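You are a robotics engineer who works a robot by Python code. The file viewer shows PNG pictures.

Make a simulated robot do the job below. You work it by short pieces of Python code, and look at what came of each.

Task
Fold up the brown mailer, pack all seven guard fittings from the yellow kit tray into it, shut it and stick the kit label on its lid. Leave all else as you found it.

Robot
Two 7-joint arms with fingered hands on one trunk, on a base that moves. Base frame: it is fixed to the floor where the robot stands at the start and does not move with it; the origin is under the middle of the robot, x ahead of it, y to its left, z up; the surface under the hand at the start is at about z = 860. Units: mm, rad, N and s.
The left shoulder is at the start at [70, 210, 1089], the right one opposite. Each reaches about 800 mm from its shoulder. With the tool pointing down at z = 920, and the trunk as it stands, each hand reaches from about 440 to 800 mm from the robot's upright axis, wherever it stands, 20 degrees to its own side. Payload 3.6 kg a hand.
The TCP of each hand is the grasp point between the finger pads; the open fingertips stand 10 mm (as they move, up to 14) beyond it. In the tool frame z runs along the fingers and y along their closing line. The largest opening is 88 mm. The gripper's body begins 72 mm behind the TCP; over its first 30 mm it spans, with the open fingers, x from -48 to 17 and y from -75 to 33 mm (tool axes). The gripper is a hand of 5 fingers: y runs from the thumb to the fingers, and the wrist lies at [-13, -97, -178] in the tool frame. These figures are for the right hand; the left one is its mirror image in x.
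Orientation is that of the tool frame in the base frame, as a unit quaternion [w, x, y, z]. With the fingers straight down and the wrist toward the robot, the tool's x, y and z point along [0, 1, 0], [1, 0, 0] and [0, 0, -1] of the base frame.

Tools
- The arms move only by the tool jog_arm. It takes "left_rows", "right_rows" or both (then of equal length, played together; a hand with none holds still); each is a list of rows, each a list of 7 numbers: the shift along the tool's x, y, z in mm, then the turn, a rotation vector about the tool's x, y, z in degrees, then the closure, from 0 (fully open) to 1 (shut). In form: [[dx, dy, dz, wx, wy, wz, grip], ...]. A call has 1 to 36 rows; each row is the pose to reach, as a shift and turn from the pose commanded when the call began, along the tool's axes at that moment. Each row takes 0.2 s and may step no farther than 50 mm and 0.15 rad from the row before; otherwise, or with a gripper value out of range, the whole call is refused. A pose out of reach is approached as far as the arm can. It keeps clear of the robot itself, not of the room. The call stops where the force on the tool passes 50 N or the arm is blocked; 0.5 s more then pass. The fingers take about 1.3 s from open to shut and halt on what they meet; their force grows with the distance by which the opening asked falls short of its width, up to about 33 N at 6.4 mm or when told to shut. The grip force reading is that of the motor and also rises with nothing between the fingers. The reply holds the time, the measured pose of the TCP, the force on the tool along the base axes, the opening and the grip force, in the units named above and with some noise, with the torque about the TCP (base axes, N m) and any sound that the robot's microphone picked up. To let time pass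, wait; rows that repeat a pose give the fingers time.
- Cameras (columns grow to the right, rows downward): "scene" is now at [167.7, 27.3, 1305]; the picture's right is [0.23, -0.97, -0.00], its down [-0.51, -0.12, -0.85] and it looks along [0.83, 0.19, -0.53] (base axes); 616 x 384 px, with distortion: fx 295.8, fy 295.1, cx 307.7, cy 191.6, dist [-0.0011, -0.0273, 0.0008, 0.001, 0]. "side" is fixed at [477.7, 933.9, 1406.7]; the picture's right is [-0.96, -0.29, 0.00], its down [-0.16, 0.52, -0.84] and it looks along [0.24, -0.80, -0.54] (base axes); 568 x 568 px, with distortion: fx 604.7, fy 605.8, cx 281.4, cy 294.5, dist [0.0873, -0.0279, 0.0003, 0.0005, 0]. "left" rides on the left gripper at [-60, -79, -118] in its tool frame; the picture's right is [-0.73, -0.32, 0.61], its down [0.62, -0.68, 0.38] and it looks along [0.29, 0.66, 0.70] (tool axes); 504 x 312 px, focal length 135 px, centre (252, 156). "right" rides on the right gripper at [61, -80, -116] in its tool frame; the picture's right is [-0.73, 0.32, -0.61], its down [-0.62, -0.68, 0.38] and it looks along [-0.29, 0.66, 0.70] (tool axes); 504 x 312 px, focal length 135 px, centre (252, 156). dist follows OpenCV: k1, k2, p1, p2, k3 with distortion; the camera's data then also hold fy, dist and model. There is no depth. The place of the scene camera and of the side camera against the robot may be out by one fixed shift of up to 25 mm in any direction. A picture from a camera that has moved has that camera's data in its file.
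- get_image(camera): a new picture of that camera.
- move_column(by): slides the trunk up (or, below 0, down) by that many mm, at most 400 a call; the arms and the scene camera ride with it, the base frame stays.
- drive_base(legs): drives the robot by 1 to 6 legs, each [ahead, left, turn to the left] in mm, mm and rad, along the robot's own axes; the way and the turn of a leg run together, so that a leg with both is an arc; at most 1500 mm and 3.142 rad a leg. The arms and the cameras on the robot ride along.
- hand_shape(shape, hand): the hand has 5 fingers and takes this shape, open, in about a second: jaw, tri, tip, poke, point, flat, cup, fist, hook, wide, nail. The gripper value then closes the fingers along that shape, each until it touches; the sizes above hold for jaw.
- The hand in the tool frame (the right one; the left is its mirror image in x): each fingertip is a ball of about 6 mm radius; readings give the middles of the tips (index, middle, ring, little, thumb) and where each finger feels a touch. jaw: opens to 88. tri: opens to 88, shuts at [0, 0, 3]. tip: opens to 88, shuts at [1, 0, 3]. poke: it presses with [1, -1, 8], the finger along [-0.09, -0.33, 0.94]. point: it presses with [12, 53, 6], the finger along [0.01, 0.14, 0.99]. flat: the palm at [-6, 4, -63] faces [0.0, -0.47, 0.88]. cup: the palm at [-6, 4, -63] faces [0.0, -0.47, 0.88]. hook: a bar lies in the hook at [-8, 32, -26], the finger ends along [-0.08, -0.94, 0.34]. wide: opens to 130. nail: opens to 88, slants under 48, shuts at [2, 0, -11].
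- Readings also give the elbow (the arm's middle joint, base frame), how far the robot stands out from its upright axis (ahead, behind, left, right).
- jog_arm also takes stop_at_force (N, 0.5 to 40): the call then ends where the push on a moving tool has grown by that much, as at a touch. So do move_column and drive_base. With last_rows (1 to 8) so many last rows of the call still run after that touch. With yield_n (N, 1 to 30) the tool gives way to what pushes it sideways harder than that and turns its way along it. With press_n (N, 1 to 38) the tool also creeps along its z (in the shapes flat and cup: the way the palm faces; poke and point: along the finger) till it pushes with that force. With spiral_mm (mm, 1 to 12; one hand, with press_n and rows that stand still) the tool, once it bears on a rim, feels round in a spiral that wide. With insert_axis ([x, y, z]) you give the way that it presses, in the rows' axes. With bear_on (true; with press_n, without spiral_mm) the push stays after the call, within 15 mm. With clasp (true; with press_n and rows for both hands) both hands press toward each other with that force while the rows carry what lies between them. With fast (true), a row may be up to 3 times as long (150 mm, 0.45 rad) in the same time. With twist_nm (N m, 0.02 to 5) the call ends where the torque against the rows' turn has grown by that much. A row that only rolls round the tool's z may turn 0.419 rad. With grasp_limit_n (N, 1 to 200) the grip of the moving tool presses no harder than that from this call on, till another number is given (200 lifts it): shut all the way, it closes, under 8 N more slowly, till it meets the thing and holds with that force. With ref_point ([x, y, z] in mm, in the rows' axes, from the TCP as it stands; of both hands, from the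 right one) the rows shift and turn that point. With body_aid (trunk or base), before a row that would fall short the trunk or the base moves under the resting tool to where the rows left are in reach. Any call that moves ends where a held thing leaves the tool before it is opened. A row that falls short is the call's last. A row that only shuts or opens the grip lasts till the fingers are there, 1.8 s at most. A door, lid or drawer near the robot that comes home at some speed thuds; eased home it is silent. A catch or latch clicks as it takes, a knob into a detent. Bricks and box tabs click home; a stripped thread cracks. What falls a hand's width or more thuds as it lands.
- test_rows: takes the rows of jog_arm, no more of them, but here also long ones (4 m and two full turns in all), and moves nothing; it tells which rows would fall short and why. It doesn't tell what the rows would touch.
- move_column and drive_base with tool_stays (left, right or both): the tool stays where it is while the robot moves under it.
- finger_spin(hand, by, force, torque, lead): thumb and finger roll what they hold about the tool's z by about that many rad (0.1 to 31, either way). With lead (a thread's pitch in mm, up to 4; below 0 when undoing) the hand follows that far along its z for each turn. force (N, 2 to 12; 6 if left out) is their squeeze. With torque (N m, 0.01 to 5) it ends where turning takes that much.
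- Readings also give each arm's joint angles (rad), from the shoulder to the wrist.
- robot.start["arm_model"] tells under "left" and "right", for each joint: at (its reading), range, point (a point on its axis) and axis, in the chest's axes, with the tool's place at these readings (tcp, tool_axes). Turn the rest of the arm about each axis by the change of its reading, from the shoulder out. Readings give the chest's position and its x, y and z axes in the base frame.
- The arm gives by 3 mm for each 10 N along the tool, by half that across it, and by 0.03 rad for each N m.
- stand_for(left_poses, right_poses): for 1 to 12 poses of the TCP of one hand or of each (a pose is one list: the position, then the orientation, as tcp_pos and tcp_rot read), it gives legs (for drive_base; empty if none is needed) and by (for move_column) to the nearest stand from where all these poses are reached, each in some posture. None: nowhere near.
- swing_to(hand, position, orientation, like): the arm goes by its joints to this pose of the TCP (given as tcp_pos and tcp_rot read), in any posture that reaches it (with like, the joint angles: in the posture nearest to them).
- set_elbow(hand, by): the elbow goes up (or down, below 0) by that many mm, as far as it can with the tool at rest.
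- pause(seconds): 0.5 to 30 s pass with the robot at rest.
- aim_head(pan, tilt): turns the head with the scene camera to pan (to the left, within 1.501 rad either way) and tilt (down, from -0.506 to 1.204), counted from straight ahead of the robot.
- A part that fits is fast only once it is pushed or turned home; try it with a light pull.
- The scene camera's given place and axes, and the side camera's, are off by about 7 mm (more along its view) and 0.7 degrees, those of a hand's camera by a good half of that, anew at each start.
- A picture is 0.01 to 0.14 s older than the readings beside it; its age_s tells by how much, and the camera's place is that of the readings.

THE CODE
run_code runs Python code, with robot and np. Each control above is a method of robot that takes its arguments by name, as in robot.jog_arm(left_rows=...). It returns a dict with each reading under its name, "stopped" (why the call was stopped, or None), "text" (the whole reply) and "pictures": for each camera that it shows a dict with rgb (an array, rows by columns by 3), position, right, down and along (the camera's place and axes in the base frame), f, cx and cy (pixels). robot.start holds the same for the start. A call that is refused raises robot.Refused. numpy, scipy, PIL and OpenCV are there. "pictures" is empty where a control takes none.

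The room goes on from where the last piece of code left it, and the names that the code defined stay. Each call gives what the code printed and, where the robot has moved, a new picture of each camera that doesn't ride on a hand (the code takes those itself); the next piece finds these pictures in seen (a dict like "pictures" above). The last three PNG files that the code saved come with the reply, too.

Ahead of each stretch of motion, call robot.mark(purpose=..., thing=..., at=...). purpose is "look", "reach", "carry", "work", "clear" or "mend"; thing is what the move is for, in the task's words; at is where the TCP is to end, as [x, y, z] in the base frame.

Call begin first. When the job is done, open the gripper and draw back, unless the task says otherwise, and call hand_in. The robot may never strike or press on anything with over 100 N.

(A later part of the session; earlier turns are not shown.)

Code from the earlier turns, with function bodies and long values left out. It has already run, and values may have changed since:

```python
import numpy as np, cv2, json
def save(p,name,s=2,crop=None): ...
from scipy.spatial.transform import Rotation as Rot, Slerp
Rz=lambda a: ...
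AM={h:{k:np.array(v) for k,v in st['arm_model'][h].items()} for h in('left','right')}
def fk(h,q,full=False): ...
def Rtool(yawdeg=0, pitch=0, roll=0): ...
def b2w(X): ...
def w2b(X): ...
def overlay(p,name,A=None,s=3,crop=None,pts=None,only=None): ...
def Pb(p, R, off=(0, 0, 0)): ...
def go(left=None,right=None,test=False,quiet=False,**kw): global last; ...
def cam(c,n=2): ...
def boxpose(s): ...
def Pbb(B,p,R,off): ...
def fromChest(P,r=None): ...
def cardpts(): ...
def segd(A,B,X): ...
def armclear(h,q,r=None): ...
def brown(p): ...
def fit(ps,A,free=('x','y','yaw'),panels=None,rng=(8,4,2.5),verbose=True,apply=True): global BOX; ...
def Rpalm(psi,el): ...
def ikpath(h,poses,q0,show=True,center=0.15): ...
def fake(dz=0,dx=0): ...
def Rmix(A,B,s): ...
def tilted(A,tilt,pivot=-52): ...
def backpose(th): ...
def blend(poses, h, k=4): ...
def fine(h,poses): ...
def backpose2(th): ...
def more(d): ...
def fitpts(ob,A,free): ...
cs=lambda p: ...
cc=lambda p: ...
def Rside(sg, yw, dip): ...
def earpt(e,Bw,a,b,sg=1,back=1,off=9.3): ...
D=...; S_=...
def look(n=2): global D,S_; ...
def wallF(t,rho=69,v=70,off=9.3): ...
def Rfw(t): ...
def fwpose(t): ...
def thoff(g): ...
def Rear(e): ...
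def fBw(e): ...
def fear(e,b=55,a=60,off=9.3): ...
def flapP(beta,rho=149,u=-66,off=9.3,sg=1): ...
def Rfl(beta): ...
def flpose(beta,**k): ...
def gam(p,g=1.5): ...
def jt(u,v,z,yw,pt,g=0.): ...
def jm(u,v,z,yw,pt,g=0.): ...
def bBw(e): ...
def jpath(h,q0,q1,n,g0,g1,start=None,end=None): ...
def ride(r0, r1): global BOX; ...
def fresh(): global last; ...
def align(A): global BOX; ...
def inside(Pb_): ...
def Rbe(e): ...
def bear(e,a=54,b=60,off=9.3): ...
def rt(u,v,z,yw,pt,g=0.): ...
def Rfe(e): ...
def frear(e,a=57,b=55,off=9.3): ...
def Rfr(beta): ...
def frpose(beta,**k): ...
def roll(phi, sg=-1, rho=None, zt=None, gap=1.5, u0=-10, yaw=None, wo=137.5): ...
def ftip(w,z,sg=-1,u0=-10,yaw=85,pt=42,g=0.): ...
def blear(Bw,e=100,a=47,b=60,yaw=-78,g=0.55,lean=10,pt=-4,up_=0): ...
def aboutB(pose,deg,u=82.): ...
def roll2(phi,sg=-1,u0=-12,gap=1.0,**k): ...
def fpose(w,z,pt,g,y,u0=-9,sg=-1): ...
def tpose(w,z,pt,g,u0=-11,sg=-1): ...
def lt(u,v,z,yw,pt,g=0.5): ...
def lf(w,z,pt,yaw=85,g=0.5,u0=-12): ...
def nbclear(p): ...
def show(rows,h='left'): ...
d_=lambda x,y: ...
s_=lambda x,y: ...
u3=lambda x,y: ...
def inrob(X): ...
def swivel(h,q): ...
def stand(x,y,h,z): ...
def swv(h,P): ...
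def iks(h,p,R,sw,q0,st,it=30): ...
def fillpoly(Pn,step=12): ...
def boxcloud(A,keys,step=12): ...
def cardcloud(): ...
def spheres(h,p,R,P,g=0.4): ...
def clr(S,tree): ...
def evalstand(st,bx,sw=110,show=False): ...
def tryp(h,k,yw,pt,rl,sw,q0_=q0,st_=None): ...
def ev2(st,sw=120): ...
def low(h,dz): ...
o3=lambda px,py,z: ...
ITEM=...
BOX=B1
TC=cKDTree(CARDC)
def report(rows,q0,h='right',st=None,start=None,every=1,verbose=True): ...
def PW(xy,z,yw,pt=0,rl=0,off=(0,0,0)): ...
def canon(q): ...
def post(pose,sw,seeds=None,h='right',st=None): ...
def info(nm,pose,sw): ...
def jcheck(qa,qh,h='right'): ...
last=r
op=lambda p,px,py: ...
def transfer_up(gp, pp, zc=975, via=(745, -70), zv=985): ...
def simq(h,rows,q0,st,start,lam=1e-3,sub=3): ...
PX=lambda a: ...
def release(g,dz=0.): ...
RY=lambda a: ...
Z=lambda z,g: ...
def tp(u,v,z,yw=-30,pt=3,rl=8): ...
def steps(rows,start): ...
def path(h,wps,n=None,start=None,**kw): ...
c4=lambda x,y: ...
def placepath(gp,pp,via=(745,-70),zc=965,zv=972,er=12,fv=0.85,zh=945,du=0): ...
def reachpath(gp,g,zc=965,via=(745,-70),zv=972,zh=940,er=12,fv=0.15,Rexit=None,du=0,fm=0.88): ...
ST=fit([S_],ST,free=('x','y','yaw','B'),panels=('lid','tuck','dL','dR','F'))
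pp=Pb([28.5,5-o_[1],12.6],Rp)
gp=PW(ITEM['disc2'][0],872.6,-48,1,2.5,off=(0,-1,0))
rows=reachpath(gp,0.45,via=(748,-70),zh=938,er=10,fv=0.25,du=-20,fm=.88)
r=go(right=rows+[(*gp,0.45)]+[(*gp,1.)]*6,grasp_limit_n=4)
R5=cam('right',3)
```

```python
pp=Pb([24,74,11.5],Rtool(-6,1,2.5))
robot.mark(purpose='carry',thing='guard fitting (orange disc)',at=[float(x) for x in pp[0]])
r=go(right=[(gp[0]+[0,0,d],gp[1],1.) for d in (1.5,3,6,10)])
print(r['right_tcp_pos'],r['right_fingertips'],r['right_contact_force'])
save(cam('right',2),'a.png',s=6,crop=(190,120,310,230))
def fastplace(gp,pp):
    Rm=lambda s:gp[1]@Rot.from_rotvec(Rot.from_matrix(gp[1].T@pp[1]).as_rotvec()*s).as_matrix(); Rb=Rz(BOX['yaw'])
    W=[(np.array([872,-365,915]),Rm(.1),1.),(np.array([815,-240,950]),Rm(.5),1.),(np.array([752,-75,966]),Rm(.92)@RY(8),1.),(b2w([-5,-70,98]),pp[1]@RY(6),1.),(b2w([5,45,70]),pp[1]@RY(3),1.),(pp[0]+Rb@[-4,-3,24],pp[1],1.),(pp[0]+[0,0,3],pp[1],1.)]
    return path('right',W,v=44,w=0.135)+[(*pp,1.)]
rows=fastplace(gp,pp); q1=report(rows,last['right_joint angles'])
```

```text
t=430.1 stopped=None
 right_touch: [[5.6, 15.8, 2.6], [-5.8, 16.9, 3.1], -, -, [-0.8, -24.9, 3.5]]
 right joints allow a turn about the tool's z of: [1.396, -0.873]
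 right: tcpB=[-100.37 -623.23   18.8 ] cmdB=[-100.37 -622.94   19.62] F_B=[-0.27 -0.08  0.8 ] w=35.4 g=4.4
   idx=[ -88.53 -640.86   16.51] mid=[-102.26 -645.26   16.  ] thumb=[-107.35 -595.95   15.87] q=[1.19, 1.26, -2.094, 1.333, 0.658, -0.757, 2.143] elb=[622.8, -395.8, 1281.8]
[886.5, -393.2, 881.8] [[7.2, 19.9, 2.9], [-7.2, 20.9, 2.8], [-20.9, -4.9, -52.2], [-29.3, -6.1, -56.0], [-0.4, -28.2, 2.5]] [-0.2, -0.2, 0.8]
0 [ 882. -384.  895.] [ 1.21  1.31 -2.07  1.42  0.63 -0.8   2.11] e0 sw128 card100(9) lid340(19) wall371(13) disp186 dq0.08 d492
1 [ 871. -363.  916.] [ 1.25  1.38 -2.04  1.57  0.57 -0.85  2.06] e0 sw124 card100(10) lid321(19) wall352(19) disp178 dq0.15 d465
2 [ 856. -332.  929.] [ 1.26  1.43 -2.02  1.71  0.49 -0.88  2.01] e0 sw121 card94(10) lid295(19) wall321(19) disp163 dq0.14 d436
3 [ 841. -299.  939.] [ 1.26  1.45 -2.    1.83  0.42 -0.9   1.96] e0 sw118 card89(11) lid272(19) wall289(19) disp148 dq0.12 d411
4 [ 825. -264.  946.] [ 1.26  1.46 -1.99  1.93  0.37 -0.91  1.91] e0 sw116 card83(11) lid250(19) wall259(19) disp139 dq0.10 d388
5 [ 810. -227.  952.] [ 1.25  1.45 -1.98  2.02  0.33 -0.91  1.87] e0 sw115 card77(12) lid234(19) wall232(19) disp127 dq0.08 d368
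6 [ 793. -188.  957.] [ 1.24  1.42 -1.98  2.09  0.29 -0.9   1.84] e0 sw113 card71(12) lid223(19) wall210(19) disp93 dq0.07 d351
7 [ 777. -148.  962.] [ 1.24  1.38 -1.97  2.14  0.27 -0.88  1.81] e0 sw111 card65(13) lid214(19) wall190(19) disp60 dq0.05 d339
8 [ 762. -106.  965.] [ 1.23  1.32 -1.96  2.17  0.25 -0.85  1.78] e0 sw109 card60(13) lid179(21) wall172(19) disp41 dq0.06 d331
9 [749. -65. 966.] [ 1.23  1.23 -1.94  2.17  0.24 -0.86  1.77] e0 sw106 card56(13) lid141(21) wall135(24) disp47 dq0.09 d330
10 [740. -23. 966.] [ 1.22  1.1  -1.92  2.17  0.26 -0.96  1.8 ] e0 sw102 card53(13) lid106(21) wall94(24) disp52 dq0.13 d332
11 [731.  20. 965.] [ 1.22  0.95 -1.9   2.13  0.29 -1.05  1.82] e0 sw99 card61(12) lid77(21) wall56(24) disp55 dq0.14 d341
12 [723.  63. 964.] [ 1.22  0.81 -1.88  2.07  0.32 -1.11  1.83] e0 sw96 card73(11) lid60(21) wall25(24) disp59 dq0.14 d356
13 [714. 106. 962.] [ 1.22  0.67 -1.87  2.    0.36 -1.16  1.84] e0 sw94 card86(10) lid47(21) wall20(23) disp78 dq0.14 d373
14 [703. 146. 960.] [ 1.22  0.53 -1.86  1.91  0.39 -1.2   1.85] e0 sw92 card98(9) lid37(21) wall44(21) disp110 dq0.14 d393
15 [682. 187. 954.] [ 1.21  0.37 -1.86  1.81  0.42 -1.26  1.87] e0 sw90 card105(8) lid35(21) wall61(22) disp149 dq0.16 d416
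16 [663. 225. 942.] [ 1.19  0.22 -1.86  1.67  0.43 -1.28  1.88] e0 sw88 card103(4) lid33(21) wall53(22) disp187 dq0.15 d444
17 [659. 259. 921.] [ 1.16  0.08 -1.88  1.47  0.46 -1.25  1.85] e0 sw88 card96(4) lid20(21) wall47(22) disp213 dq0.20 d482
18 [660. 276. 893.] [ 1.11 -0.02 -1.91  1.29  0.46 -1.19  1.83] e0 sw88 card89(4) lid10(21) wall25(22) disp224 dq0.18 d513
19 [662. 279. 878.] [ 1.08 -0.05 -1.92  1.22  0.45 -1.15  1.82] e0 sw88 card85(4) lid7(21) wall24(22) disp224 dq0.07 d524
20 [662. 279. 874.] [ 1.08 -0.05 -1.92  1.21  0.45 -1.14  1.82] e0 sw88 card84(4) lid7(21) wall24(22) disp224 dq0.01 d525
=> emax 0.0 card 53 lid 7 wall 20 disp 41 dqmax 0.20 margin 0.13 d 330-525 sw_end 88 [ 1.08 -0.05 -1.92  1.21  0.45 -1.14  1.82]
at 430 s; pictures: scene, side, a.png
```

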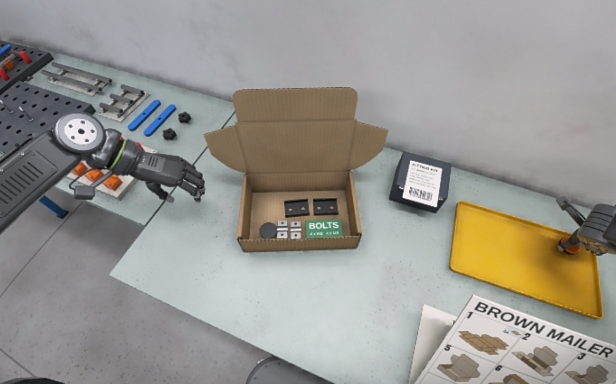

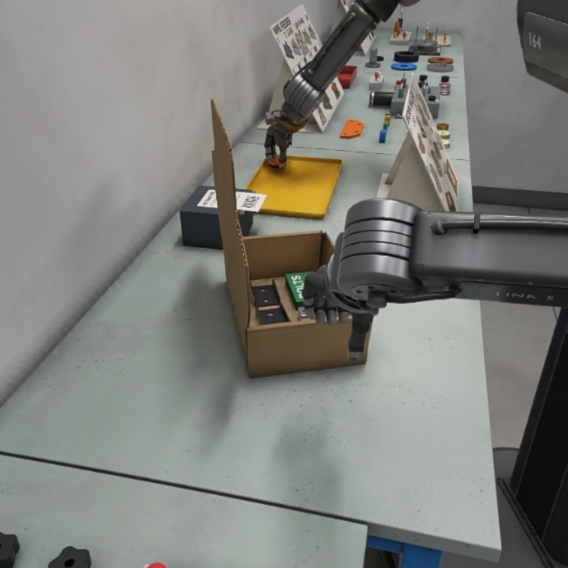

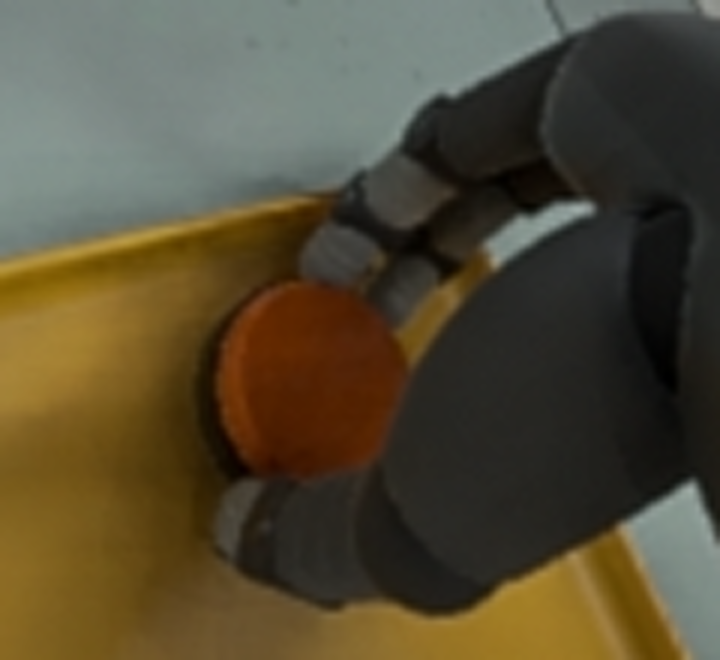

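```python
r=go(right=rows)
print(r['text'][:1500])
print(w2b(np.array(r['right_tcp_pos'])) if 'right_tcp_pos' in r else r.keys())
```

```text
t=435.4 stopped=None
 right_touch: [[5.9, 15.7, 3.5], [-6.1, 17.3, 3.1], -, -, [-1.3, -23.9, 3.8]]
 right joints allow a turn about the tool's z of: [0.698, -1.222]
 right: tcpB=[23.45 74.57 12.  ] cmdB=[24.  74.  11.5] F_B=[-0.6  -0.47 -0.5 ] w=33.9 g=3.6
   idx=[44.3  79.4   9.02] mid=[43.55 65.38  9.19] thumb=[-4.54 76.69  8.74] q=[1.056, -0.024, -1.876, 1.244, 0.412, -1.169, 1.801] elb=[629.5, -41.1, 1178.0]
time_s: 435.4
left_tcp_pos: [552.4, 400.3, 995.8]
left_tcp_rot: [0.052, 0.969, 0.239, 0.015]
left_contact_force: [-1.0, -0.5, -0.4]
left_torque: [0.03, 0.0, 0.0]
left_width: 44.1
left_grasp_force: 0.0
left_shape: jaw
left_fingertips: [[-4.4, 27.9, 3.2], [9.3, 27.7, 2.7], [23.0, 29.0, -0.1], [36.2, 30.0, -9.7], [0.4, -28.8, 2.8]]
left_joint angles: [0.527, 1.021, -0.703, 1.642, 1.808, -1.218, -1.278]
left_elbow: [222.4, 470.4, 1194.7]
right_tcp_pos: [661.4, 278.8, 875.0]
right_tcp_rot: [-0.015, 0.554, 0.832, 0.019]
right_contact_force: [-0.3, -0.7, -0.5]
right_torque: [-0.04, -0.01, -0.02]
right_width: 33.9
right_grasp_force: 3.6
right_shape: tri
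right_fingertips: [[6.8, 20.2, 3.6], [-7.2, 20.9, 2.8], [-20.9, -4.9, -52.2], [-29.3, -6.1, -56.0], [-0.9, -28.1, 2.8]]
right_touch: [[5.9, 15.7, 3.5], [-6.1, 17.3, 3.1], -, -, [-1.3, -23.9, 3.8]]
right_joint angles: [1.056, -0.024, -1.876, 1.244, 0.412, -1.169, 1.801]
right_elbow: [629.5, -41.1, 1178.0]
right joints allow a turn about the tool's z of: [0.698, -1.222]
trunk travel left (down, up): [-872.0, 68.0]
robot x, y, heading: [255.2, -22.4, 0.442]
stands out: [547.0, 267.0, 538.0, 267.0]
chest position: [259.4, -20.6, 1335.9]
chest axes: [[0.9035, 0.4287, -0.0027], [-0.4287, 0.9035, -0.0016], [0.0018, 0.0026, 1.0]]
head pan, tilt: [0.002, 0.979]
[23.45 74.57 12.  ]
at 435 s; pictures: scene, side
```

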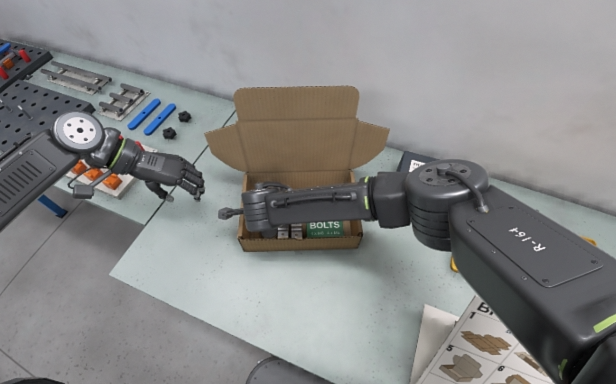

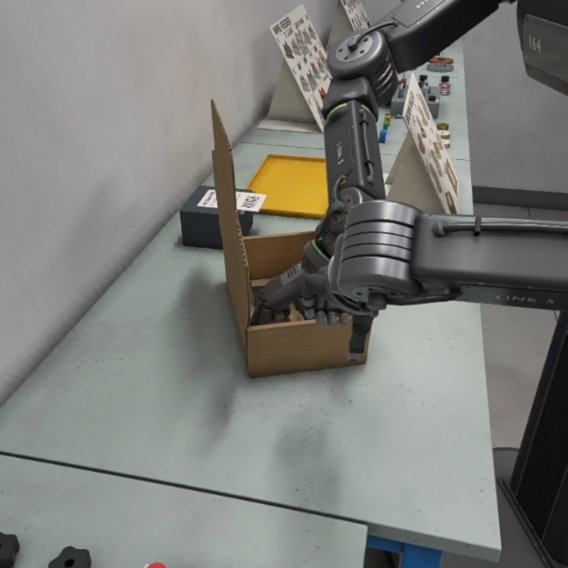

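```python
robot.mark(purpose="clear", thing="orange disc (guard fitting)", at=[float(x) for x in b2w(np.array([5,74,130.]))])
r=release(0.50,-1.0)
print(r.get('right_touch'), r.get('heard'))
```

```text
released None 44.4 [[7.2, 28.5, 4.0], [-6.7, 28.1, 3.9], [-21.2, -5.2, -49.2], [-31.1, -6.6, -55.5], [-0.4, -29.6, 2.7]] None None [ 85. 520.]
None None
at 437 s; pictures: scene, side
```

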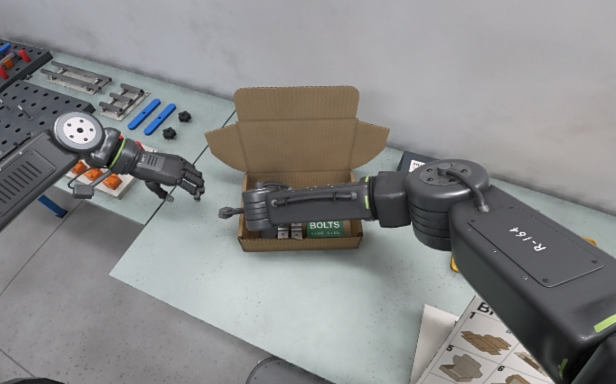

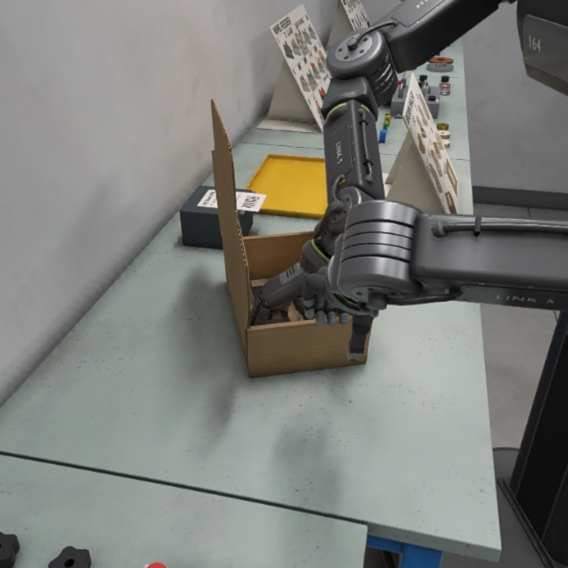

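```python
import inspect
look(3)
B_old=dict(BOX)
ST=fit([S_],ST,free=('x','y','yaw','B','lid'),panels=('lid','tuck','dL','dR','F'),apply=False)
ST2=fit([S_],{**ST,'B':89.3,'lid':-0.6},free=('x','y','yaw'),panels=('lid','tuck','dL','dR','F'),apply=False)
print(BOX,ST)
overlay(S_,'a.png',ST2,s=4,crop=(190,70,410,270),only=('lid','tuck','dL','dR','F'))
overlay(D,'b.png',ST2,s=3,crop=(170,80,420,400),only=('lid','tuck','dL','dR','F','oL'))
for h in('left','right'):
    p,R,P,A=fk(h,np.array(last[h+'_joint angles']),True); print(h,w2b(fromChest(P)).round(), AM[h]['range'].round(2).tolist())
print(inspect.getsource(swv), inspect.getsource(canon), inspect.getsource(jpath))
```

```text
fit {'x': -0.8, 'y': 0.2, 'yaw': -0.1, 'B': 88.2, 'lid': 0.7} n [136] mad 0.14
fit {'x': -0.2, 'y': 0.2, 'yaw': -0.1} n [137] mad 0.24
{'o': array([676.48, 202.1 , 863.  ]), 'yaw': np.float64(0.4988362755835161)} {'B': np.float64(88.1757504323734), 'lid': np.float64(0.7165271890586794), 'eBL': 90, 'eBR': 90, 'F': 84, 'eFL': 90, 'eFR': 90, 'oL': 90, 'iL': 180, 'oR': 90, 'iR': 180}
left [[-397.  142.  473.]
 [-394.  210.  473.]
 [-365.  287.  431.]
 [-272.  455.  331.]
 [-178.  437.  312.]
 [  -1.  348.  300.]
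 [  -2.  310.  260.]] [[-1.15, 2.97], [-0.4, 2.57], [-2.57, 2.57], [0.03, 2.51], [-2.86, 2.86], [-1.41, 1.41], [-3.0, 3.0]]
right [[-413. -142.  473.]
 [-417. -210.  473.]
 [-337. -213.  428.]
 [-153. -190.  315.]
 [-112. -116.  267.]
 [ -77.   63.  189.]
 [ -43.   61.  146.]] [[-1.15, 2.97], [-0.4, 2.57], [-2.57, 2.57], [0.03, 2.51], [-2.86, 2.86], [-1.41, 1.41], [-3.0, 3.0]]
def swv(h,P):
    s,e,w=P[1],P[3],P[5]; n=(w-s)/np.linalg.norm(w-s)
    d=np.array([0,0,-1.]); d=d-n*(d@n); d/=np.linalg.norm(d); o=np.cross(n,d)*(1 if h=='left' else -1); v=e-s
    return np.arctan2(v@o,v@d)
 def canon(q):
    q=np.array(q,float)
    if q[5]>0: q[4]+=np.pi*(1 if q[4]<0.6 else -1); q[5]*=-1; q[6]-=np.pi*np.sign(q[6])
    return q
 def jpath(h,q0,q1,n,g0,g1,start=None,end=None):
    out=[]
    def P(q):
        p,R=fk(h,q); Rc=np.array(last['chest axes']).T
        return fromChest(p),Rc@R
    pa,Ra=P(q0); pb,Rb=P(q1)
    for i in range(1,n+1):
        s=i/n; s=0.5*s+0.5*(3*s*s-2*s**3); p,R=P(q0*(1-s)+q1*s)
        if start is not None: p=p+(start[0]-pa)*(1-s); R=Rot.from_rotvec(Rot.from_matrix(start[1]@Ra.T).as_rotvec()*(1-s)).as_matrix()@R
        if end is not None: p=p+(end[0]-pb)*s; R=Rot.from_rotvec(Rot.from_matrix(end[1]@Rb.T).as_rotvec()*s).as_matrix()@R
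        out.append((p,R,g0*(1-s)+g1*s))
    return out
at 437 s; pictures: a.png, b.png
```

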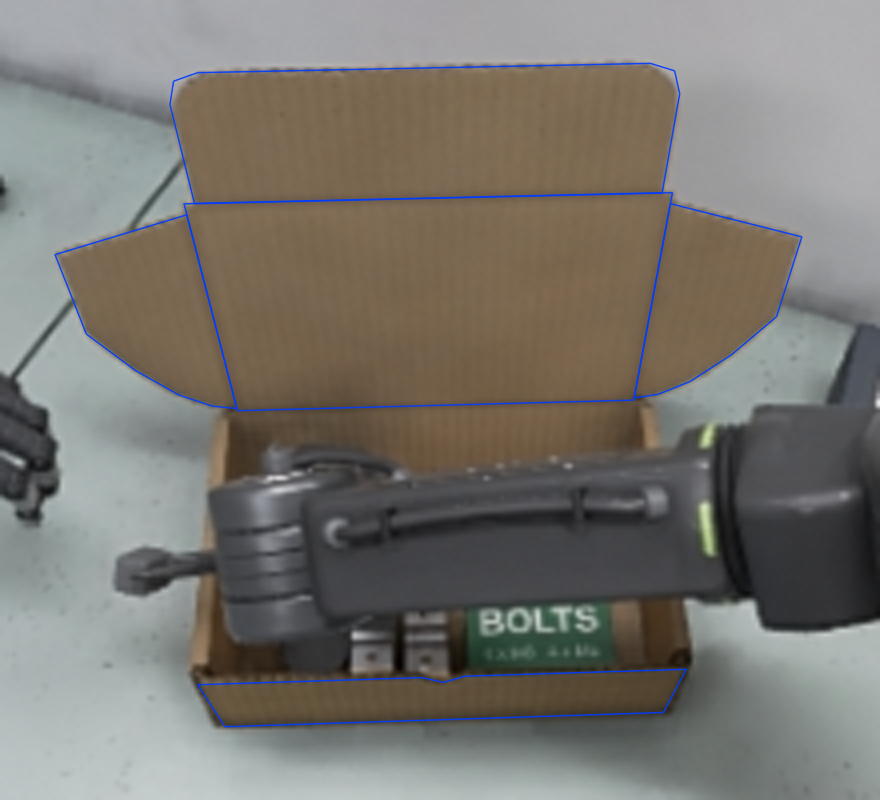

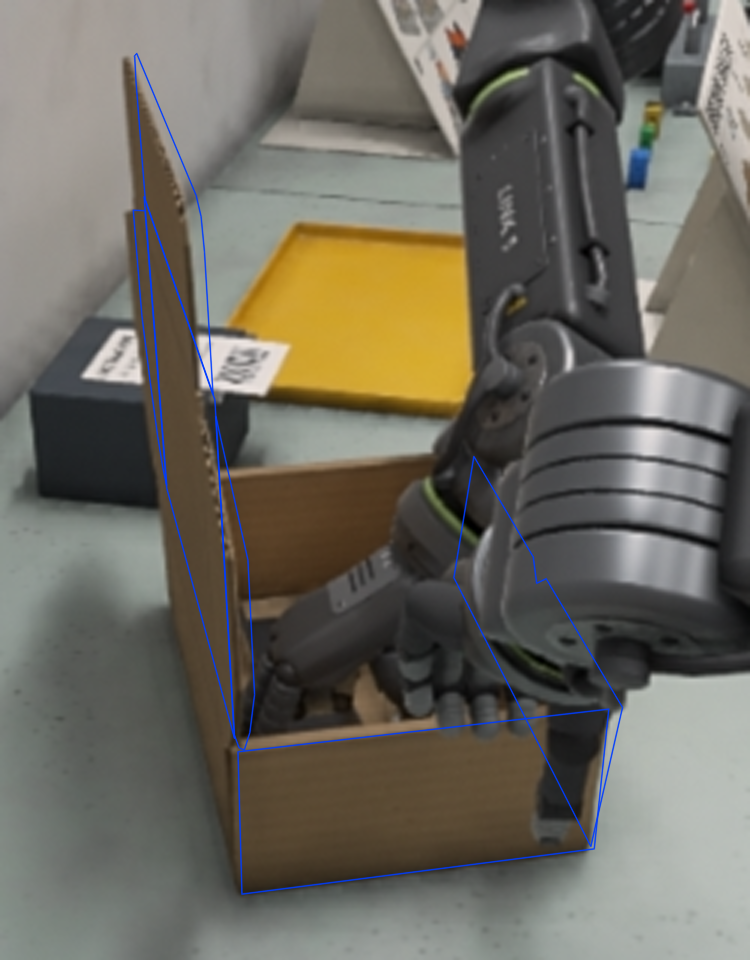

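```python
HG=np.array([84.,0,79.])
def flap(sg,al,th,de,ta,g,s=117,w=55,back=0,dn=0):
    al,th,de,ta=np.radians([al,th,de,ta])
    es=np.array([-np.cos(al),0,np.sin(al)]); en=np.array([-np.sin(al),0,-np.cos(al)]); ev=np.array([0,sg,0.])
    ew=np.cos(th)*ev+np.sin(th)*en; nf=np.sin(th)*ev-np.cos(th)*en
    z1=-ew*np.cos(de)-es*np.sin(de); z=z1*np.cos(ta)+nf*np.sin(ta); y=nf*np.cos(ta)-z1*np.sin(ta); R=np.c_[np.cross(y,z),y,z]
    return (*Pb(HG+s*es+117*ev+w*ew-back*z1+dn*nf,R,[0,0,3.]),g)
def stOf(a=0,l=0,t=0,dz=0,st=None):
    st=st or last; x,y,h=st['robot x, y, heading']; o=np.array([x,y,0]); o2=o+Rz(h)@[a,l,0]
    return {'chest position':o2+Rz(t)@(np.array(st['chest position'])-o)+[0,0,dz],'chest axes':(Rz(t)@np.array(st['chest axes']).T).T,'robot x, y, heading':[o2[0],o2[1],h+t]}
def flaptraj(sg,de,ae=48,de2=None,t0=22,t1=-33):
    de2=de if de2 is None else de2
    W=[flap(sg,92,th,de,np.interp(th,[0,30,97],[t0,t0,t1]),1) for th in np.linspace(0,97,11)]
    return W+[flap(sg,al,97,np.interp(al,[ae,92],[de2,de]),t1,1) for al in np.linspace(92,ae,7)[1:]]
def ev(h,W,sw,st,seeds=None):
    q,e,m,P=post(W[0][:2],sw,st=st,h=h,seeds=seeds)
    if e>1 or m<0: return None
    o=simq(h,W[1:],q,st,W[0][:2]); lo,hi=AM[h]['range'].T
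    c=[clr(spheres(h,*w[:2],x[2],1),TC)[0] for w,x in zip(W[1:],o)]
    Q=np.array([q]+[x[0] for x in o])
    return dict(e=max(x[1] for x in o),card=min(c),m=np.minimum(Q-lo,hi-Q).min(),q6=np.abs(Q[:,5]).min(),dq=np.abs(np.diff(Q,axis=0)).max(),q0=q,q1=Q[-1],sw1=np.degrees(swv(h,o[-1][2])))
import itertools,time
t=time.time()
for a,dz,de,sw in itertools.product((0,-90,-160),(0,-80),(45,60),(70,100,130)):
    st=stOf(a,0,0,dz); x=ev('right',flaptraj(-1,de),sw,st)
    if x: print(a,dz,de,sw,'e%.0f card%.0f m%.2f q6 %.2f dq%.2f sw1 %.0f'%(x['e'],x['card'],x['m'],x['q6'],x['dq'],x['sw1']),x['q0'].round(2),x['q1'].round(2))
    else: print(a,dz,de,sw,None)
print(time.time()-t)
```

```text
0 0 45 70 e31 card-44 m0.00 q6 0.16 dq0.46 sw1 -45 [ 0.56  0.9  -0.89  1.87  0.36 -0.48  1.56] [-0.5  -0.4  -0.01  1.87 -0.57  0.16  1.81]
0 0 45 100 e140 card-18 m0.00 q6 0.45 dq0.95 sw1 -5 [ 1.25  1.   -1.79  1.87 -0.23 -0.45  2.54] [-0.36  0.14 -0.48  1.87 -1.61 -0.59  3.  ]
0 0 45 130 e419 card72 m0.00 q6 0.63 dq0.38 sw1 134 [ 1.79  0.77 -2.54  1.87 -0.6  -0.63 -2.96] [ 1.64 -0.4  -2.56  2.05  0.66 -1.41 -1.23]
0 0 60 70 e263 card-35 m0.00 q6 0.40 dq0.55 sw1 -30 [ 0.66  0.89 -0.96  1.92  0.32 -0.71  1.43] [-0.48 -0.21 -0.22  2.06 -0.72 -0.4   2.09]
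0 0 60 100 e104 card-7 m0.00 q6 0.63 dq0.69 sw1 18 [ 1.35  0.96 -1.84  1.92  0.05 -0.63  2.13] [-0.17  0.41 -0.73  2.06 -0.93 -0.97  2.87]
0 0 60 130 e104 card-7 m0.00 q6 0.68 dq0.69 sw1 18 [ 1.86  0.71 -2.54  1.92 -0.25 -0.68  2.86] [-0.17  0.41 -0.73  2.06 -0.93 -0.97  2.87]
0 -80 45 70 e245 card-52 m0.00 q6 0.65 dq1.10 sw1 13 [ 0.7   0.97 -0.85  2.    0.56 -0.65  1.51] [-0.2   0.37 -0.7   2.15 -1.21 -0.92  2.94]
0 -80 45 100 e209 card-46 m0.00 q6 0.48 dq0.95 sw1 14 [ 1.51  1.07 -1.86  2.    0.14 -0.48  2.31] [-0.2   0.37 -0.7   2.15 -1.2  -0.92  2.94]
0 -80 45 130 None
0 -80 60 70 e206 card-31 m0.00 q6 0.87 dq1.14 sw1 21 [ 0.82  0.94 -0.93  2.04  0.52 -0.87  1.38] [-0.08  0.44 -0.75  2.3  -0.76 -1.18  2.65]
0 -80 60 100 e206 card-31 m0.00 q6 0.67 dq0.79 sw1 21 [ 1.59  1.01 -1.88  2.04  0.34 -0.67  1.98] [-0.08  0.44 -0.75  2.3  -0.76 -1.18  2.65]
0 -80 60 130 None
-90 0 45 70 e39 card-19 m0.01 q6 0.02 dq0.85 sw1 -36 [ 0.83  0.73 -1.04  1.46  0.69 -0.36  1.28] [-0.21 -0.39  0.02  1.67 -1.73 -0.02  2.99]
-90 0 45 100 e56 card-14 m0.00 q6 0.24 dq0.54 sw1 -3 [ 1.3   0.79 -1.77  1.46 -0.11 -0.24  2.5 ] [-0.12  0.02 -0.36  1.66 -1.51 -0.47  3.  ]
-90 0 45 130 e401 card72 m0.00 q6 0.41 dq0.39 sw1 138 [ 1.69  0.62 -2.42  1.46 -0.74 -0.41 -2.72] [ 1.65 -0.3  -2.56  1.87  0.32 -1.41 -1.52]
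-90 0 60 70 e78 card-10 m0.00 q6 0.57 dq0.61 sw1 39 [ 0.89  0.72 -1.08  1.52  0.52 -0.57  1.25] [ 0.21  0.46 -0.89  1.83 -0.73 -1.03  2.97]
-90 0 60 100 e6 card-10 m0.00 q6 0.42 dq0.30 sw1 39 [ 1.37  0.77 -1.79  1.52  0.25 -0.42  1.98] [ 0.21  0.46 -0.89  1.83 -0.73 -1.03  2.97]
-90 0 60 130 e6 card-10 m0.00 q6 0.42 dq0.35 sw1 39 [ 1.75  0.58 -2.43  1.52 -0.23 -0.42  2.9 ] [ 0.21  0.46 -0.89  1.83 -0.73 -1.03  2.97]
-90 -80 45 70 e50 card-52 m0.00 q6 0.53 dq0.53 sw1 29 [ 0.96  0.8  -1.02  1.6   0.78 -0.53  1.29] [ 0.12  0.38 -0.76  1.93 -1.01 -0.95  2.97]
-90 -80 45 100 e50 card-50 m0.00 q6 0.30 dq0.44 sw1 29 [ 1.49  0.86 -1.8   1.6   0.39 -0.3   2.1 ] [ 0.12  0.38 -0.76  1.93 -1.01 -0.95  2.97]
-90 -80 45 130 e366 card68 m0.00 q6 0.33 dq0.37 sw1 145 [ 1.92  0.66 -2.48  1.6  -0.53 -0.33 -2.86] [ 1.84 -0.27 -2.56  2.12  0.39 -1.41 -1.57]
-90 -80 60 70 e51 card-40 m0.00 q6 0.73 dq0.61 sw1 45 [ 1.03  0.77 -1.06  1.64  0.67 -0.73  1.21] [ 0.36  0.54 -0.94  2.06 -0.53 -1.25  2.85]
-90 -80 60 100 e51 card-40 m0.00 q6 0.50 dq0.45 sw1 45 [ 1.56  0.82 -1.82  1.64  0.56 -0.5   1.77] [ 0.36  0.54 -0.94  2.06 -0.53 -1.25  2.85]
-90 -80 60 130 e51 card-40 m0.00 q6 0.36 dq0.45 sw1 45 [ 1.97  0.62 -2.47  1.64  0.07 -0.36  2.68] [ 0.36  0.54 -0.94  2.06 -0.53 -1.25  2.85]
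-160 0 45 70 e68 card-6 m0.00 q6 0.27 dq0.76 sw1 -2 [ 1.01  0.54 -1.13  1.03  1.26 -0.27  0.7 ] [ 0.09 -0.05 -0.29  1.42 -1.55 -0.4   3.  ]
-160 0 45 100 e68 card14 m0.00 q6 0.03 dq0.64 sw1 -2 [ 1.3   0.58 -1.74  1.03  0.72 -0.03  1.7 ] [ 0.09 -0.05 -0.29  1.42 -1.55 -0.4   3.  ]
-160 0 45 130 e92 card-11 m0.00 q6 0.24 dq0.82 sw1 98 [ 1.56  0.46 -2.33  1.03 -1.28 -0.24 -2.13] [ 1.01  0.42 -1.96  1.42 -0.58 -1.38 -2.44]
-160 0 60 70 e11 card6 m0.00 q6 0.44 dq0.49 sw1 42 [ 1.05  0.54 -1.15  1.11  0.81 -0.44  0.95] [ 0.38  0.39 -0.89  1.59 -0.64 -0.93  2.97]
-160 0 60 100 e0 card6 m0.03 q6 0.24 dq0.31 sw1 42 [ 1.36  0.57 -1.76  1.11  0.65 -0.24  1.59] [ 0.38  0.39 -0.89  1.59 -0.64 -0.93  2.97]
-160 0 60 130 None
-160 -80 45 70 e0 card-24 m0.03 q6 0.43 dq0.53 sw1 30 [ 1.12  0.62 -1.12  1.2   1.11 -0.43  0.94] [ 0.28  0.3  -0.71  1.7  -0.95 -0.84  2.97]
-160 -80 45 100 e0 card-18 m0.03 q6 0.16 dq0.55 sw1 30 [ 1.47  0.66 -1.77  1.2   1.08 -0.16  1.41] [ 0.28  0.3  -0.71  1.7  -0.95 -0.84  2.97]
-160 -80 45 130 e158 card3 m0.00 q6 0.16 dq0.84 sw1 133 [ 1.78  0.52 -2.38  1.2  -1.08 -0.16 -2.27] [ 1.56  0.24 -2.52  1.71 -0.08 -1.41 -2.12]
-160 -80 60 70 e0 card-15 m0.03 q6 0.60 dq0.34 sw1 56 [ 1.17  0.6  -1.14  1.24  0.87 -0.6   0.98] [ 0.62  0.54 -1.08  1.82 -0.39 -1.18  2.97]
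-160 -80 60 100 e0 card-15 m0.03 q6 0.35 dq0.33 sw1 56 [ 1.53  0.63 -1.78  1.24  0.91 -0.35  1.4 ] [ 0.62  0.54 -1.08  1.82 -0.39 -1.18  2.97]
-160 -80 60 130 e0 card-15 m0.03 q6 0.15 dq0.40 sw1 56 [ 1.83  0.49 -2.38  1.24  0.29 -0.15  2.47] [ 0.62  0.54 -1.08  1.82 -0.39 -1.18  2.97]
10.68300199508667
at 437 s; pictures: none, as the robot has not moved
```

```python
t=time.time(); res=[]
rng=np.random.default_rng(0)
def flaptraj(sg,de0,de1,de2,ae=50,t0=22,t1=-33,t2=None,n1=7,n2=4,**k):
    t2=t1 if t2 is None else t2
    W=[flap(sg,92,th,np.interp(th,[0,97],[de0,de1]),np.interp(th,[0,30,97],[t0,t0,t1]),1,**k) for th in np.linspace(0,97,n1)]
    return W+[flap(sg,al,97,np.interp(al,[ae,92],[de2,de1]),np.interp(al,[ae,92],[t2,t1]),1,**k) for al in np.linspace(92,ae,n2+1)[1:]]
while time.time()-t<100:
    a=rng.choice([0,-60,-120,-180]); l=rng.choice([0,0,80,160]); tt=rng.choice([0,0,-.2,-.35]); dz=rng.choice([0,60]); de0=rng.choice([45,60,75]); de1=rng.choice([50,60,75]); de2=rng.choice([55,62,70]); sw=rng.choice([45,65,85,105]); t1=rng.choice([-30,-42])
    st=stOf(a,l,tt,dz); x=ev('right',flaptraj(-1,de0,de1,de2,t1=t1),sw,st,seeds=[[0.9,0.75,-1.1,1.5,0.5,-0.55,1.3]])
    if x and x['e']<2: res.append((x['card'],(a,l,tt,dz,de0,de1,de2,sw,t1),x))
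res.sort(key=lambda z:-z[0]); print(len(res))
def pr(z): x=z[2]; print([float(v) for v in z[1]],'card%.0f m%.2f q6 %.2f dq%.2f sw1 %.0f'%(x['card'],x['m'],x['q6'],x['dq'],x['sw1']),x['q0'].round(2),x['q1'].round(2))
for z in res[:15]: pr(z)
print('no drive')
for z in [z for z in res if z[1][:3]==(0,0,0)][:6]: pr(z)
print('back only')
for z in [z for z in res if z[1][1:3]==(0,0)][:8]: pr(z)
```

```text
396
[-180.0, 160.0, 0.0, 60.0, 75.0, 60.0, 62.0, 45.0, -30.0] card77 m0.07 q6 0.39 dq1.02 sw1 11 [ 0.96  0.42 -0.61  0.58  1.26 -0.48 -0.31] [ 0.14  0.13 -0.03  1.4  -0.21 -0.39  1.98]
[-120.0, 160.0, -0.2, 60.0, 75.0, 50.0, 62.0, 65.0, -30.0] card72 m0.16 q6 0.39 dq0.88 sw1 17 [ 1.01  0.41 -1.07  0.81  1.24 -0.39  0.06] [ 0.13  0.18 -0.34  1.47 -0.35 -0.44  2.23]
[-180.0, 160.0, 0.0, 60.0, 75.0, 60.0, 70.0, 65.0, -30.0] card68 m0.11 q6 0.38 dq1.30 sw1 39 [ 1.04  0.49 -0.98  0.58  1.55 -0.38 -0.27] [ 0.25  0.46 -0.43  1.45 -0.18 -0.64  2.42]
[-120.0, 160.0, -0.2, 60.0, 75.0, 50.0, 70.0, 45.0, -30.0] card65 m0.16 q6 0.52 dq0.74 sw1 7 [ 0.9   0.32 -0.71  0.81  1.04 -0.52 -0.07] [ 0.13  0.07 -0.19  1.52 -0.09 -0.61  1.81]
[-180.0, 80.0, 0.0, 60.0, 75.0, 75.0, 55.0, 45.0, -30.0] card63 m0.03 q6 0.13 dq0.71 sw1 -24 [ 0.9   0.37 -0.67  0.78  0.84 -0.48  0.18] [ 0.16 -0.27  0.24  1.33 -0.19 -0.13  1.51]
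[-120.0, 80.0, -0.35, 60.0, 75.0, 60.0, 70.0, 65.0, -30.0] card60 m0.10 q6 0.33 dq0.92 sw1 24 [ 1.1   0.04 -1.23  0.59  1.15 -0.33  0.2 ] [ 0.37  0.1  -0.79  1.37 -0.38 -0.72  2.44]
[-120.0, 160.0, 0.0, 60.0, 75.0, 60.0, 55.0, 85.0, -30.0] card59 m0.03 q6 0.28 dq0.70 sw1 35 [ 1.    0.81 -1.28  1.13  1.01 -0.28  0.61] [-0.02  0.4  -0.32  1.56 -0.88 -0.44  2.97]
[-180.0, 0.0, 0.0, 60.0, 75.0, 60.0, 70.0, 45.0, -30.0] card54 m0.05 q6 0.50 dq0.57 sw1 4 [ 0.91  0.26 -0.76  0.82  0.54 -0.5   0.53] [ 0.24 -0.02 -0.35  1.38 -0.58 -0.73  2.35]
[-120.0, 160.0, 0.0, 60.0, 75.0, 75.0, 55.0, 105.0, -30.0] card52 m0.03 q6 0.13 dq0.65 sw1 35 [ 1.26  0.82 -1.77  1.13  0.68 -0.13  1.24] [-0.02  0.4  -0.32  1.56 -0.88 -0.44  2.97]
[-180.0, 0.0, 0.0, 60.0, 75.0, 50.0, 55.0, 45.0, -30.0] card52 m0.12 q6 0.44 dq0.55 sw1 -4 [ 0.91  0.26 -0.76  0.82  0.54 -0.5   0.53] [ 0.18 -0.1  -0.26  1.25 -1.24 -0.44  2.89]
[-120.0, 160.0, -0.35, 0.0, 60.0, 60.0, 70.0, 45.0, -30.0] card51 m0.03 q6 0.50 dq1.27 sw1 46 [ 1.15  0.09 -0.8   0.41  1.6  -0.6  -0.4 ] [ 0.54  0.4  -0.91  1.57 -0.07 -0.82  2.47]
[-60.0, 160.0, -0.2, 60.0, 75.0, 50.0, 62.0, 65.0, -30.0] card51 m0.03 q6 0.43 dq0.56 sw1 13 [ 0.83  0.62 -0.98  1.25  0.86 -0.47  0.46] [-0.08  0.17 -0.24  1.69 -0.29 -0.43  2.08]
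[-180.0, 80.0, 0.0, 60.0, 60.0, 60.0, 62.0, 45.0, -30.0] card51 m0.04 q6 0.45 dq1.10 sw1 1 [ 0.93  0.36 -0.65  0.63  1.39 -0.45 -0.16] [ 0.15 -0.   -0.12  1.4  -0.55 -0.45  2.22]
[-180.0, 80.0, 0.0, 60.0, 60.0, 60.0, 70.0, 45.0, -30.0] card51 m0.04 q6 0.45 dq1.10 sw1 6 [ 0.93  0.36 -0.65  0.63  1.39 -0.45 -0.16] [ 0.19  0.05 -0.17  1.45 -0.35 -0.66  2.09]
[-180.0, 80.0, 0.0, 60.0, 60.0, 50.0, 62.0, 45.0, -30.0] card49 m0.19 q6 0.44 dq1.09 sw1 0 [ 0.93  0.36 -0.65  0.63  1.39 -0.45 -0.16] [ 0.15 -0.01 -0.1   1.4  -0.54 -0.44  2.2 ]
no drive
[0.0, 0.0, 0.0, 60.0, 45.0, 50.0, 55.0, 85.0, -30.0] card12 m0.03 q6 0.13 dq0.69 sw1 -44 [ 0.77  0.92 -1.31  1.72 -0.21 -0.35  2.24] [-0.46 -0.37 -0.07  1.8  -1.53 -0.13  2.8 ]
[0.0, 0.0, 0.0, 60.0, 60.0, 50.0, 62.0, 65.0, -42.0] card-5 m0.03 q6 0.30 dq0.49 sw1 -21 [ 0.5   0.79 -0.88  1.79  0.21 -0.6   1.38] [-0.43 -0.14 -0.13  1.9  -0.16 -0.3   1.66]
[0.0, 0.0, 0.0, 60.0, 60.0, 50.0, 55.0, 45.0, -30.0] card-8 m0.03 q6 0.13 dq0.70 sw1 -44 [ 0.28  0.59 -0.51  1.79  0.36 -0.68  0.93] [-0.46 -0.37 -0.07  1.8  -1.53 -0.13  2.81]
[0.0, 0.0, 0.0, 60.0, 45.0, 50.0, 55.0, 65.0, -42.0] card-8 m0.03 q6 0.09 dq0.41 sw1 -22 [ 0.42  0.79 -0.81  1.72  0.32 -0.37  1.46] [-0.43 -0.14 -0.13  1.82 -0.32 -0.09  1.81]
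[0.0, 0.0, 0.0, 60.0, 45.0, 50.0, 70.0, 65.0, -30.0] card-8 m0.03 q6 0.37 dq0.41 sw1 -24 [ 0.42  0.79 -0.81  1.72  0.32 -0.37  1.46] [-0.4  -0.15 -0.27  1.96 -0.71 -0.64  2.14]
[0.0, 0.0, 0.0, 60.0, 45.0, 75.0, 55.0, 105.0, -42.0] card-14 m0.03 q6 0.39 dq0.69 sw1 3 [ 1.19  0.91 -1.89  1.72 -0.58 -0.46  2.89] [-0.34  0.19 -0.42  1.82 -1.19 -0.39  2.97]
back only
[-180.0, 0.0, 0.0, 60.0, 75.0, 60.0, 70.0, 45.0, -30.0] card54 m0.05 q6 0.50 dq0.57 sw1 4 [ 0.91  0.26 -0.76  0.82  0.54 -0.5   0.53] [ 0.24 -0.02 -0.35  1.38 -0.58 -0.73  2.35]
[-180.0, 0.0, 0.0, 60.0, 75.0, 50.0, 55.0, 45.0, -30.0] card52 m0.12 q6 0.44 dq0.55 sw1 -4 [ 0.91  0.26 -0.76  0.82  0.54 -0.5   0.53] [ 0.18 -0.1  -0.26  1.25 -1.24 -0.44  2.89]
[-180.0, 0.0, 0.0, 60.0, 60.0, 60.0, 55.0, 65.0, -30.0] card47 m0.03 q6 0.28 dq1.04 sw1 7 [ 1.01  0.36 -1.09  0.74  1.15 -0.28  0.47] [ 0.22 -0.   -0.41  1.25 -1.16 -0.54  2.97]
[-180.0, 0.0, 0.0, 60.0, 60.0, 60.0, 62.0, 105.0, -30.0] card42 m0.05 q6 0.04 dq0.92 sw1 28 [ 1.27  0.38 -1.84  0.74  1.05 -0.04  1.22] [ 0.34  0.19 -0.71  1.33 -0.74 -0.78  2.9 ]
[-180.0, 0.0, 0.0, 60.0, 60.0, 50.0, 70.0, 65.0, -30.0] card42 m0.16 q6 0.28 dq1.03 sw1 11 [ 1.01  0.36 -1.09  0.74  1.15 -0.28  0.47] [ 0.27  0.04 -0.44  1.38 -0.56 -0.78  2.44]
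[-180.0, 0.0, 0.0, 60.0, 60.0, 50.0, 70.0, 65.0, -30.0] card42 m0.16 q6 0.28 dq1.03 sw1 11 [ 1.01  0.36 -1.09  0.74  1.15 -0.28  0.47] [ 0.27  0.04 -0.44  1.38 -0.56 -0.78  2.44]
[-180.0, 0.0, 0.0, 60.0, 60.0, 60.0, 70.0, 45.0, -30.0] card41 m0.07 q6 0.39 dq0.92 sw1 -2 [ 0.91  0.28 -0.73  0.74  1.   -0.39  0.29] [ 0.22 -0.09 -0.26  1.38 -0.59 -0.69  2.26]
[-180.0, 0.0, 0.0, 60.0, 75.0, 50.0, 55.0, 105.0, -30.0] card37 m0.03 q6 0.25 dq0.64 sw1 7 [ 1.31  0.37 -1.86  0.82  0.58 -0.25  1.51] [ 0.22 -0.   -0.41  1.25 -1.16 -0.54  2.97]
at 437 s; pictures: none, as the robot has not moved
```

```python
def tuck(al,th,ta,g,L=53,v=-50,back=0,dn=0,rad=0,yaw=0):
    al,th,ta=np.radians([al,th,ta]); es=np.array([-np.cos(al),0,np.sin(al)]); en=np.array([-np.sin(al),0,-np.cos(al)])
    et=np.cos(th)*es+np.sin(th)*en; nf=np.sin(th)*es-np.cos(th)*en
    z1=-et*np.cos(np.radians(yaw))+np.array([0,1.,0])*np.sin(np.radians(yaw)); z=z1*np.cos(ta)+nf*np.sin(ta); y=nf*np.cos(ta)-z1*np.sin(ta); R=np.c_[np.cross(y,z),y,z]
    return (*Pb(HG+(160-rad)*es+L*et+[0,v,0]-back*z1+dn*nf,R,[0,0,3.]),g)
def ev2(h,W,q,st,start=None):
    o=simq(h,W[1:],q,st,W[0][:2]); lo,hi=AM[h]['range'].T
    c=[clr(spheres(h,*w[:2],x[2],1),TC)[0] for w,x in zip(W[1:],o)]
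    Q=np.array([q]+[x[0] for x in o]); dQ=np.abs(np.diff(Q,axis=0))
    return dict(e=max(x[1] for x in o),card=min(c),m=np.minimum(Q-lo,hi-Q).min(),q6=np.abs(Q[:,5]).min(),dq=dQ.max(),L=dQ.max(1).sum(),q0=q,q1=Q[-1],sw1=np.degrees(swv(h,o[-1][2])),sw0=np.degrees(swv(h,o[0][2])))
def show(n,x): print(n,'e%.0f card%.0f m%.2f q6 %.2f dq%.2f L%.1f sw %.0f>%.0f'%(x['e'],x['card'],x['m'],x['q6'],x['dq'],x['L'],x['sw0'],x['sw1']),x['q0'].round(2),x['q1'].round(2))
kw=dict(ae=42,t0=22,t1=-28,n1=13,n2=6,s=115,w=52)
for a,l,dz in ((-140,70,55),(-120,120,55),(-140,130,0),(-110,160,0),(-160,0,55)):
    st=stOf(a,l,0,dz); print('stand',a,l,dz)
    for h,sg in(('right',-1),('left',1)):
        for sw in (30,55):
            W=flaptraj(sg,68,55,55,**kw); q,e,m,P=post(W[0][:2],sw,st=st,h=h,seeds=[[0.9,0.75,-1.1,1.5,0.5,-0.55,1.3],[0.9,0.3,-0.7,1.,1.,-0.55,0.3]])
            if e>1: print(h,sw,'unreachable',e); continue
            show(h,ev2(h,W,q,st))
    W=[tuck(92,th,np.interp(th,[0,30,115],[25,25,-28]),1) for th in np.linspace(0,115,12)]
    for sw in (30,60):
        q,e,m,P=post(W[0][:2],sw,st=st,seeds=[[0.9,0.75,-1.1,1.5,0.5,-0.55,1.3]]); show(' tuck %.0f'%e,ev2('right',W,q,st))
```

```text
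stand -140 70 55
right e0 card31 m0.03 q6 0.16 dq0.37 L3.3 sw 25>-35 [ 0.66  0.35 -0.35  1.1   0.7  -0.64  0.2 ] [ 0.05 -0.37  0.33  1.33 -0.65  0.16  1.9 ]
right e0 card34 m0.03 q6 0.16 dq0.41 L3.3 sw 48>-35 [ 0.79  0.53 -0.78  1.1   0.8  -0.48  0.52] [ 0.05 -0.37  0.33  1.33 -0.65  0.16  1.9 ]
left e136 card263 m0.00 q6 0.70 dq0.39 L2.9 sw 23>-1 [ 0.6   0.26 -0.49  1.29  0.2  -0.72  0.77] [ 0.11 -0.07 -0.51  1.2  -1.62 -0.79  3.  ]
left e136 card263 m0.00 q6 0.67 dq0.39 L3.0 sw 49>-1 [ 0.78  0.45 -0.91  1.29  0.23 -0.67  1.18] [ 0.11 -0.07 -0.51  1.2  -1.62 -0.79  3.  ]
 tuck 0 e0 card58 m0.35 q6 0.20 dq0.60 L2.8 sw 30>36 [ 0.8   0.17 -0.57  1.36  0.05 -1.03  0.54] [ 0.5   0.14 -0.8   0.87 -2.22 -1.03  2.65]
 tuck 0 e0 card41 m0.25 q6 0.76 dq0.35 L2.3 sw 59>56 [ 1.04  0.39 -1.06  1.36  0.25 -0.98  0.94] [ 0.62  0.22 -1.13  0.87 -1.87 -1.16  2.58]
stand -120 120 55
right e0 card32 m0.04 q6 0.09 dq0.31 L3.2 sw 26>-17 [ 0.58  0.42 -0.24  1.17  0.81 -0.69  0.07] [-0.04 -0.19  0.21  1.42 -0.3   0.09  1.76]
right e0 card37 m0.03 q6 0.09 dq0.37 L3.4 sw 49>-17 [ 0.7   0.63 -0.67  1.17  0.94 -0.5   0.35] [-0.04 -0.19  0.22  1.42 -0.34  0.09  1.8 ]
left e140 card263 m0.00 q6 0.71 dq0.46 L3.0 sw 24>-3 [ 0.58  0.22 -0.58  1.37  0.06 -0.79  0.93] [ 0.12 -0.13 -0.63  1.15 -1.62 -0.92  3.  ]
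left e140 card263 m0.00 q6 0.71 dq0.46 L3.2 sw 50>-3 [ 0.78  0.41 -0.99  1.37  0.11 -0.77  1.33] [ 0.12 -0.13 -0.63  1.15 -1.62 -0.92  3.  ]
 tuck 0 e0 card82 m0.09 q6 0.06 dq0.25 L2.0 sw 29>-30 [ 0.7   0.28 -0.49  1.52  0.13 -1.06  0.46] [ 0.3  -0.28  0.36  1.05 -0.62  0.89  0.27]
 tuck 0 e0 card51 m0.33 q6 0.63 dq0.37 L2.4 sw 59>53 [ 0.96  0.54 -0.98  1.52  0.28 -0.98  0.88] [ 0.49  0.35 -0.96  1.05 -1.99 -1.09  2.6 ]
stand -140 130 0
right e0 card17 m0.03 q6 0.11 dq0.29 L3.2 sw 28>-14 [ 0.7   0.44 -0.25  1.16  0.82 -0.79  0.11] [-0.01 -0.17  0.2   1.58  0.05 -0.11  1.43]
right e78 card23 m0.00 q6 0.19 dq0.36 L3.2 sw 53>-0 [ 0.82  0.65 -0.69  1.16  1.   -0.6   0.34] [-0.03 -0.    0.02  1.58 -0.91 -0.19  2.56]
left e111 card262 m0.00 q6 0.87 dq0.32 L3.2 sw 26>-7 [ 0.7   0.19 -0.58  1.37  0.11 -0.9   0.9 ] [ 0.12 -0.19 -0.57  1.3  -1.54 -0.87  3.  ]
left e111 card262 m0.00 q6 0.86 dq0.32 L3.3 sw 51>-7 [ 0.89  0.38 -0.98  1.37  0.22 -0.86  1.26] [ 0.12 -0.19 -0.57  1.3  -1.54 -0.87  3.  ]
 tuck 0 e0 card64 m0.14 q6 0.02 dq0.22 L1.8 sw 30>-25 [ 0.84  0.28 -0.47  1.46  0.21 -1.13  0.41] [ 0.31 -0.26  0.29  1.22 -0.63  0.7   0.35]
 tuck 0 e0 card43 m0.39 q6 0.59 dq0.34 L2.4 sw 60>51 [ 1.08  0.53 -0.96  1.46  0.41 -1.02  0.79] [ 0.51  0.41 -0.88  1.22 -1.93 -0.94  2.51]
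stand -110 160 0
right e23 card15 m0.00 q6 0.13 dq0.30 L3.3 sw 28>-7 [ 0.59  0.5  -0.15  1.29  0.85 -0.85  0.07] [-0.11 -0.11  0.21  1.68  0.32 -0.13  1.24]
right e72 card21 m0.00 q6 0.34 dq0.66 L4.2 sw 53>21 [ 0.7   0.74 -0.57  1.29  1.03 -0.63  0.31] [-0.12  0.25 -0.14  1.68 -1.06 -0.34  2.97]
left e148 card262 m0.00 q6 0.96 dq0.32 L3.2 sw 26>-9 [ 0.65  0.18 -0.64  1.49  0.03 -0.99  1.  ] [ 0.08 -0.21 -0.65  1.31 -1.57 -0.96  3.  ]
left e148 card262 m0.00 q6 0.96 dq0.34 L3.3 sw 52>-9 [ 0.87  0.37 -1.03  1.49  0.14 -0.96  1.36] [ 0.08 -0.21 -0.65  1.31 -1.57 -0.96  3.  ]
 tuck 0 e0 card59 m0.22 q6 0.01 dq0.23 L1.8 sw 30>-14 [ 0.74  0.35 -0.4   1.63  0.25 -1.19  0.38] [ 0.18 -0.15  0.19  1.37 -0.48  0.64  0.36]
 tuck 0 e0 card47 m0.35 q6 0.51 dq0.33 L2.5 sw 60>49 [ 0.99  0.65 -0.89  1.63  0.43 -1.06  0.78] [ 0.37  0.49 -0.75  1.37 -2.   -0.89  2.52]
stand -160 0 55
right e148 card31 m0.00 q6 0.39 dq0.44 L3.3 sw 24>6 [ 0.76  0.23 -0.47  0.99  0.54 -0.59  0.38] [ 0.16 -0.   -0.44  1.18 -1.61 -0.58  3.  ]
right e148 card36 m0.00 q6 0.47 dq0.46 L3.1 sw 47>6 [ 0.89  0.39 -0.9   0.99  0.62 -0.47  0.74] [ 0.16 -0.   -0.44  1.18 -1.61 -0.58  3.  ]
left e137 card263 m0.00 q6 0.44 dq0.43 L3.2 sw 23>2 [ 0.64  0.32 -0.39  1.16  0.43 -0.65  0.51] [ 0.1  -0.01 -0.34  1.25 -1.63 -0.61  3.  ]
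left e137 card263 m0.00 q6 0.48 dq0.41 L3.1 sw 48>4 [ 0.79  0.51 -0.82  1.16  0.46 -0.55  0.9 ] [ 0.1   0.01 -0.37  1.25 -1.6  -0.63  3.  ]
 tuck 0 e0 card46 m0.21 q6 0.57 dq0.37 L2.5 sw 30>45 [ 0.91  0.01 -0.66  1.12 -0.04 -0.98  0.65] [ 0.71 -0.09 -1.05  0.43 -2.02 -1.2   2.69]
 tuck 0 e0 card34 m0.15 q6 0.86 dq0.33 L2.3 sw 60>62 [ 1.12  0.18 -1.13  1.12  0.2  -0.96  0.99] [ 0.77 -0.07 -1.34  0.43 -1.72 -1.27  2.67]
at 437 s; pictures: none, as the robot has not moved
```

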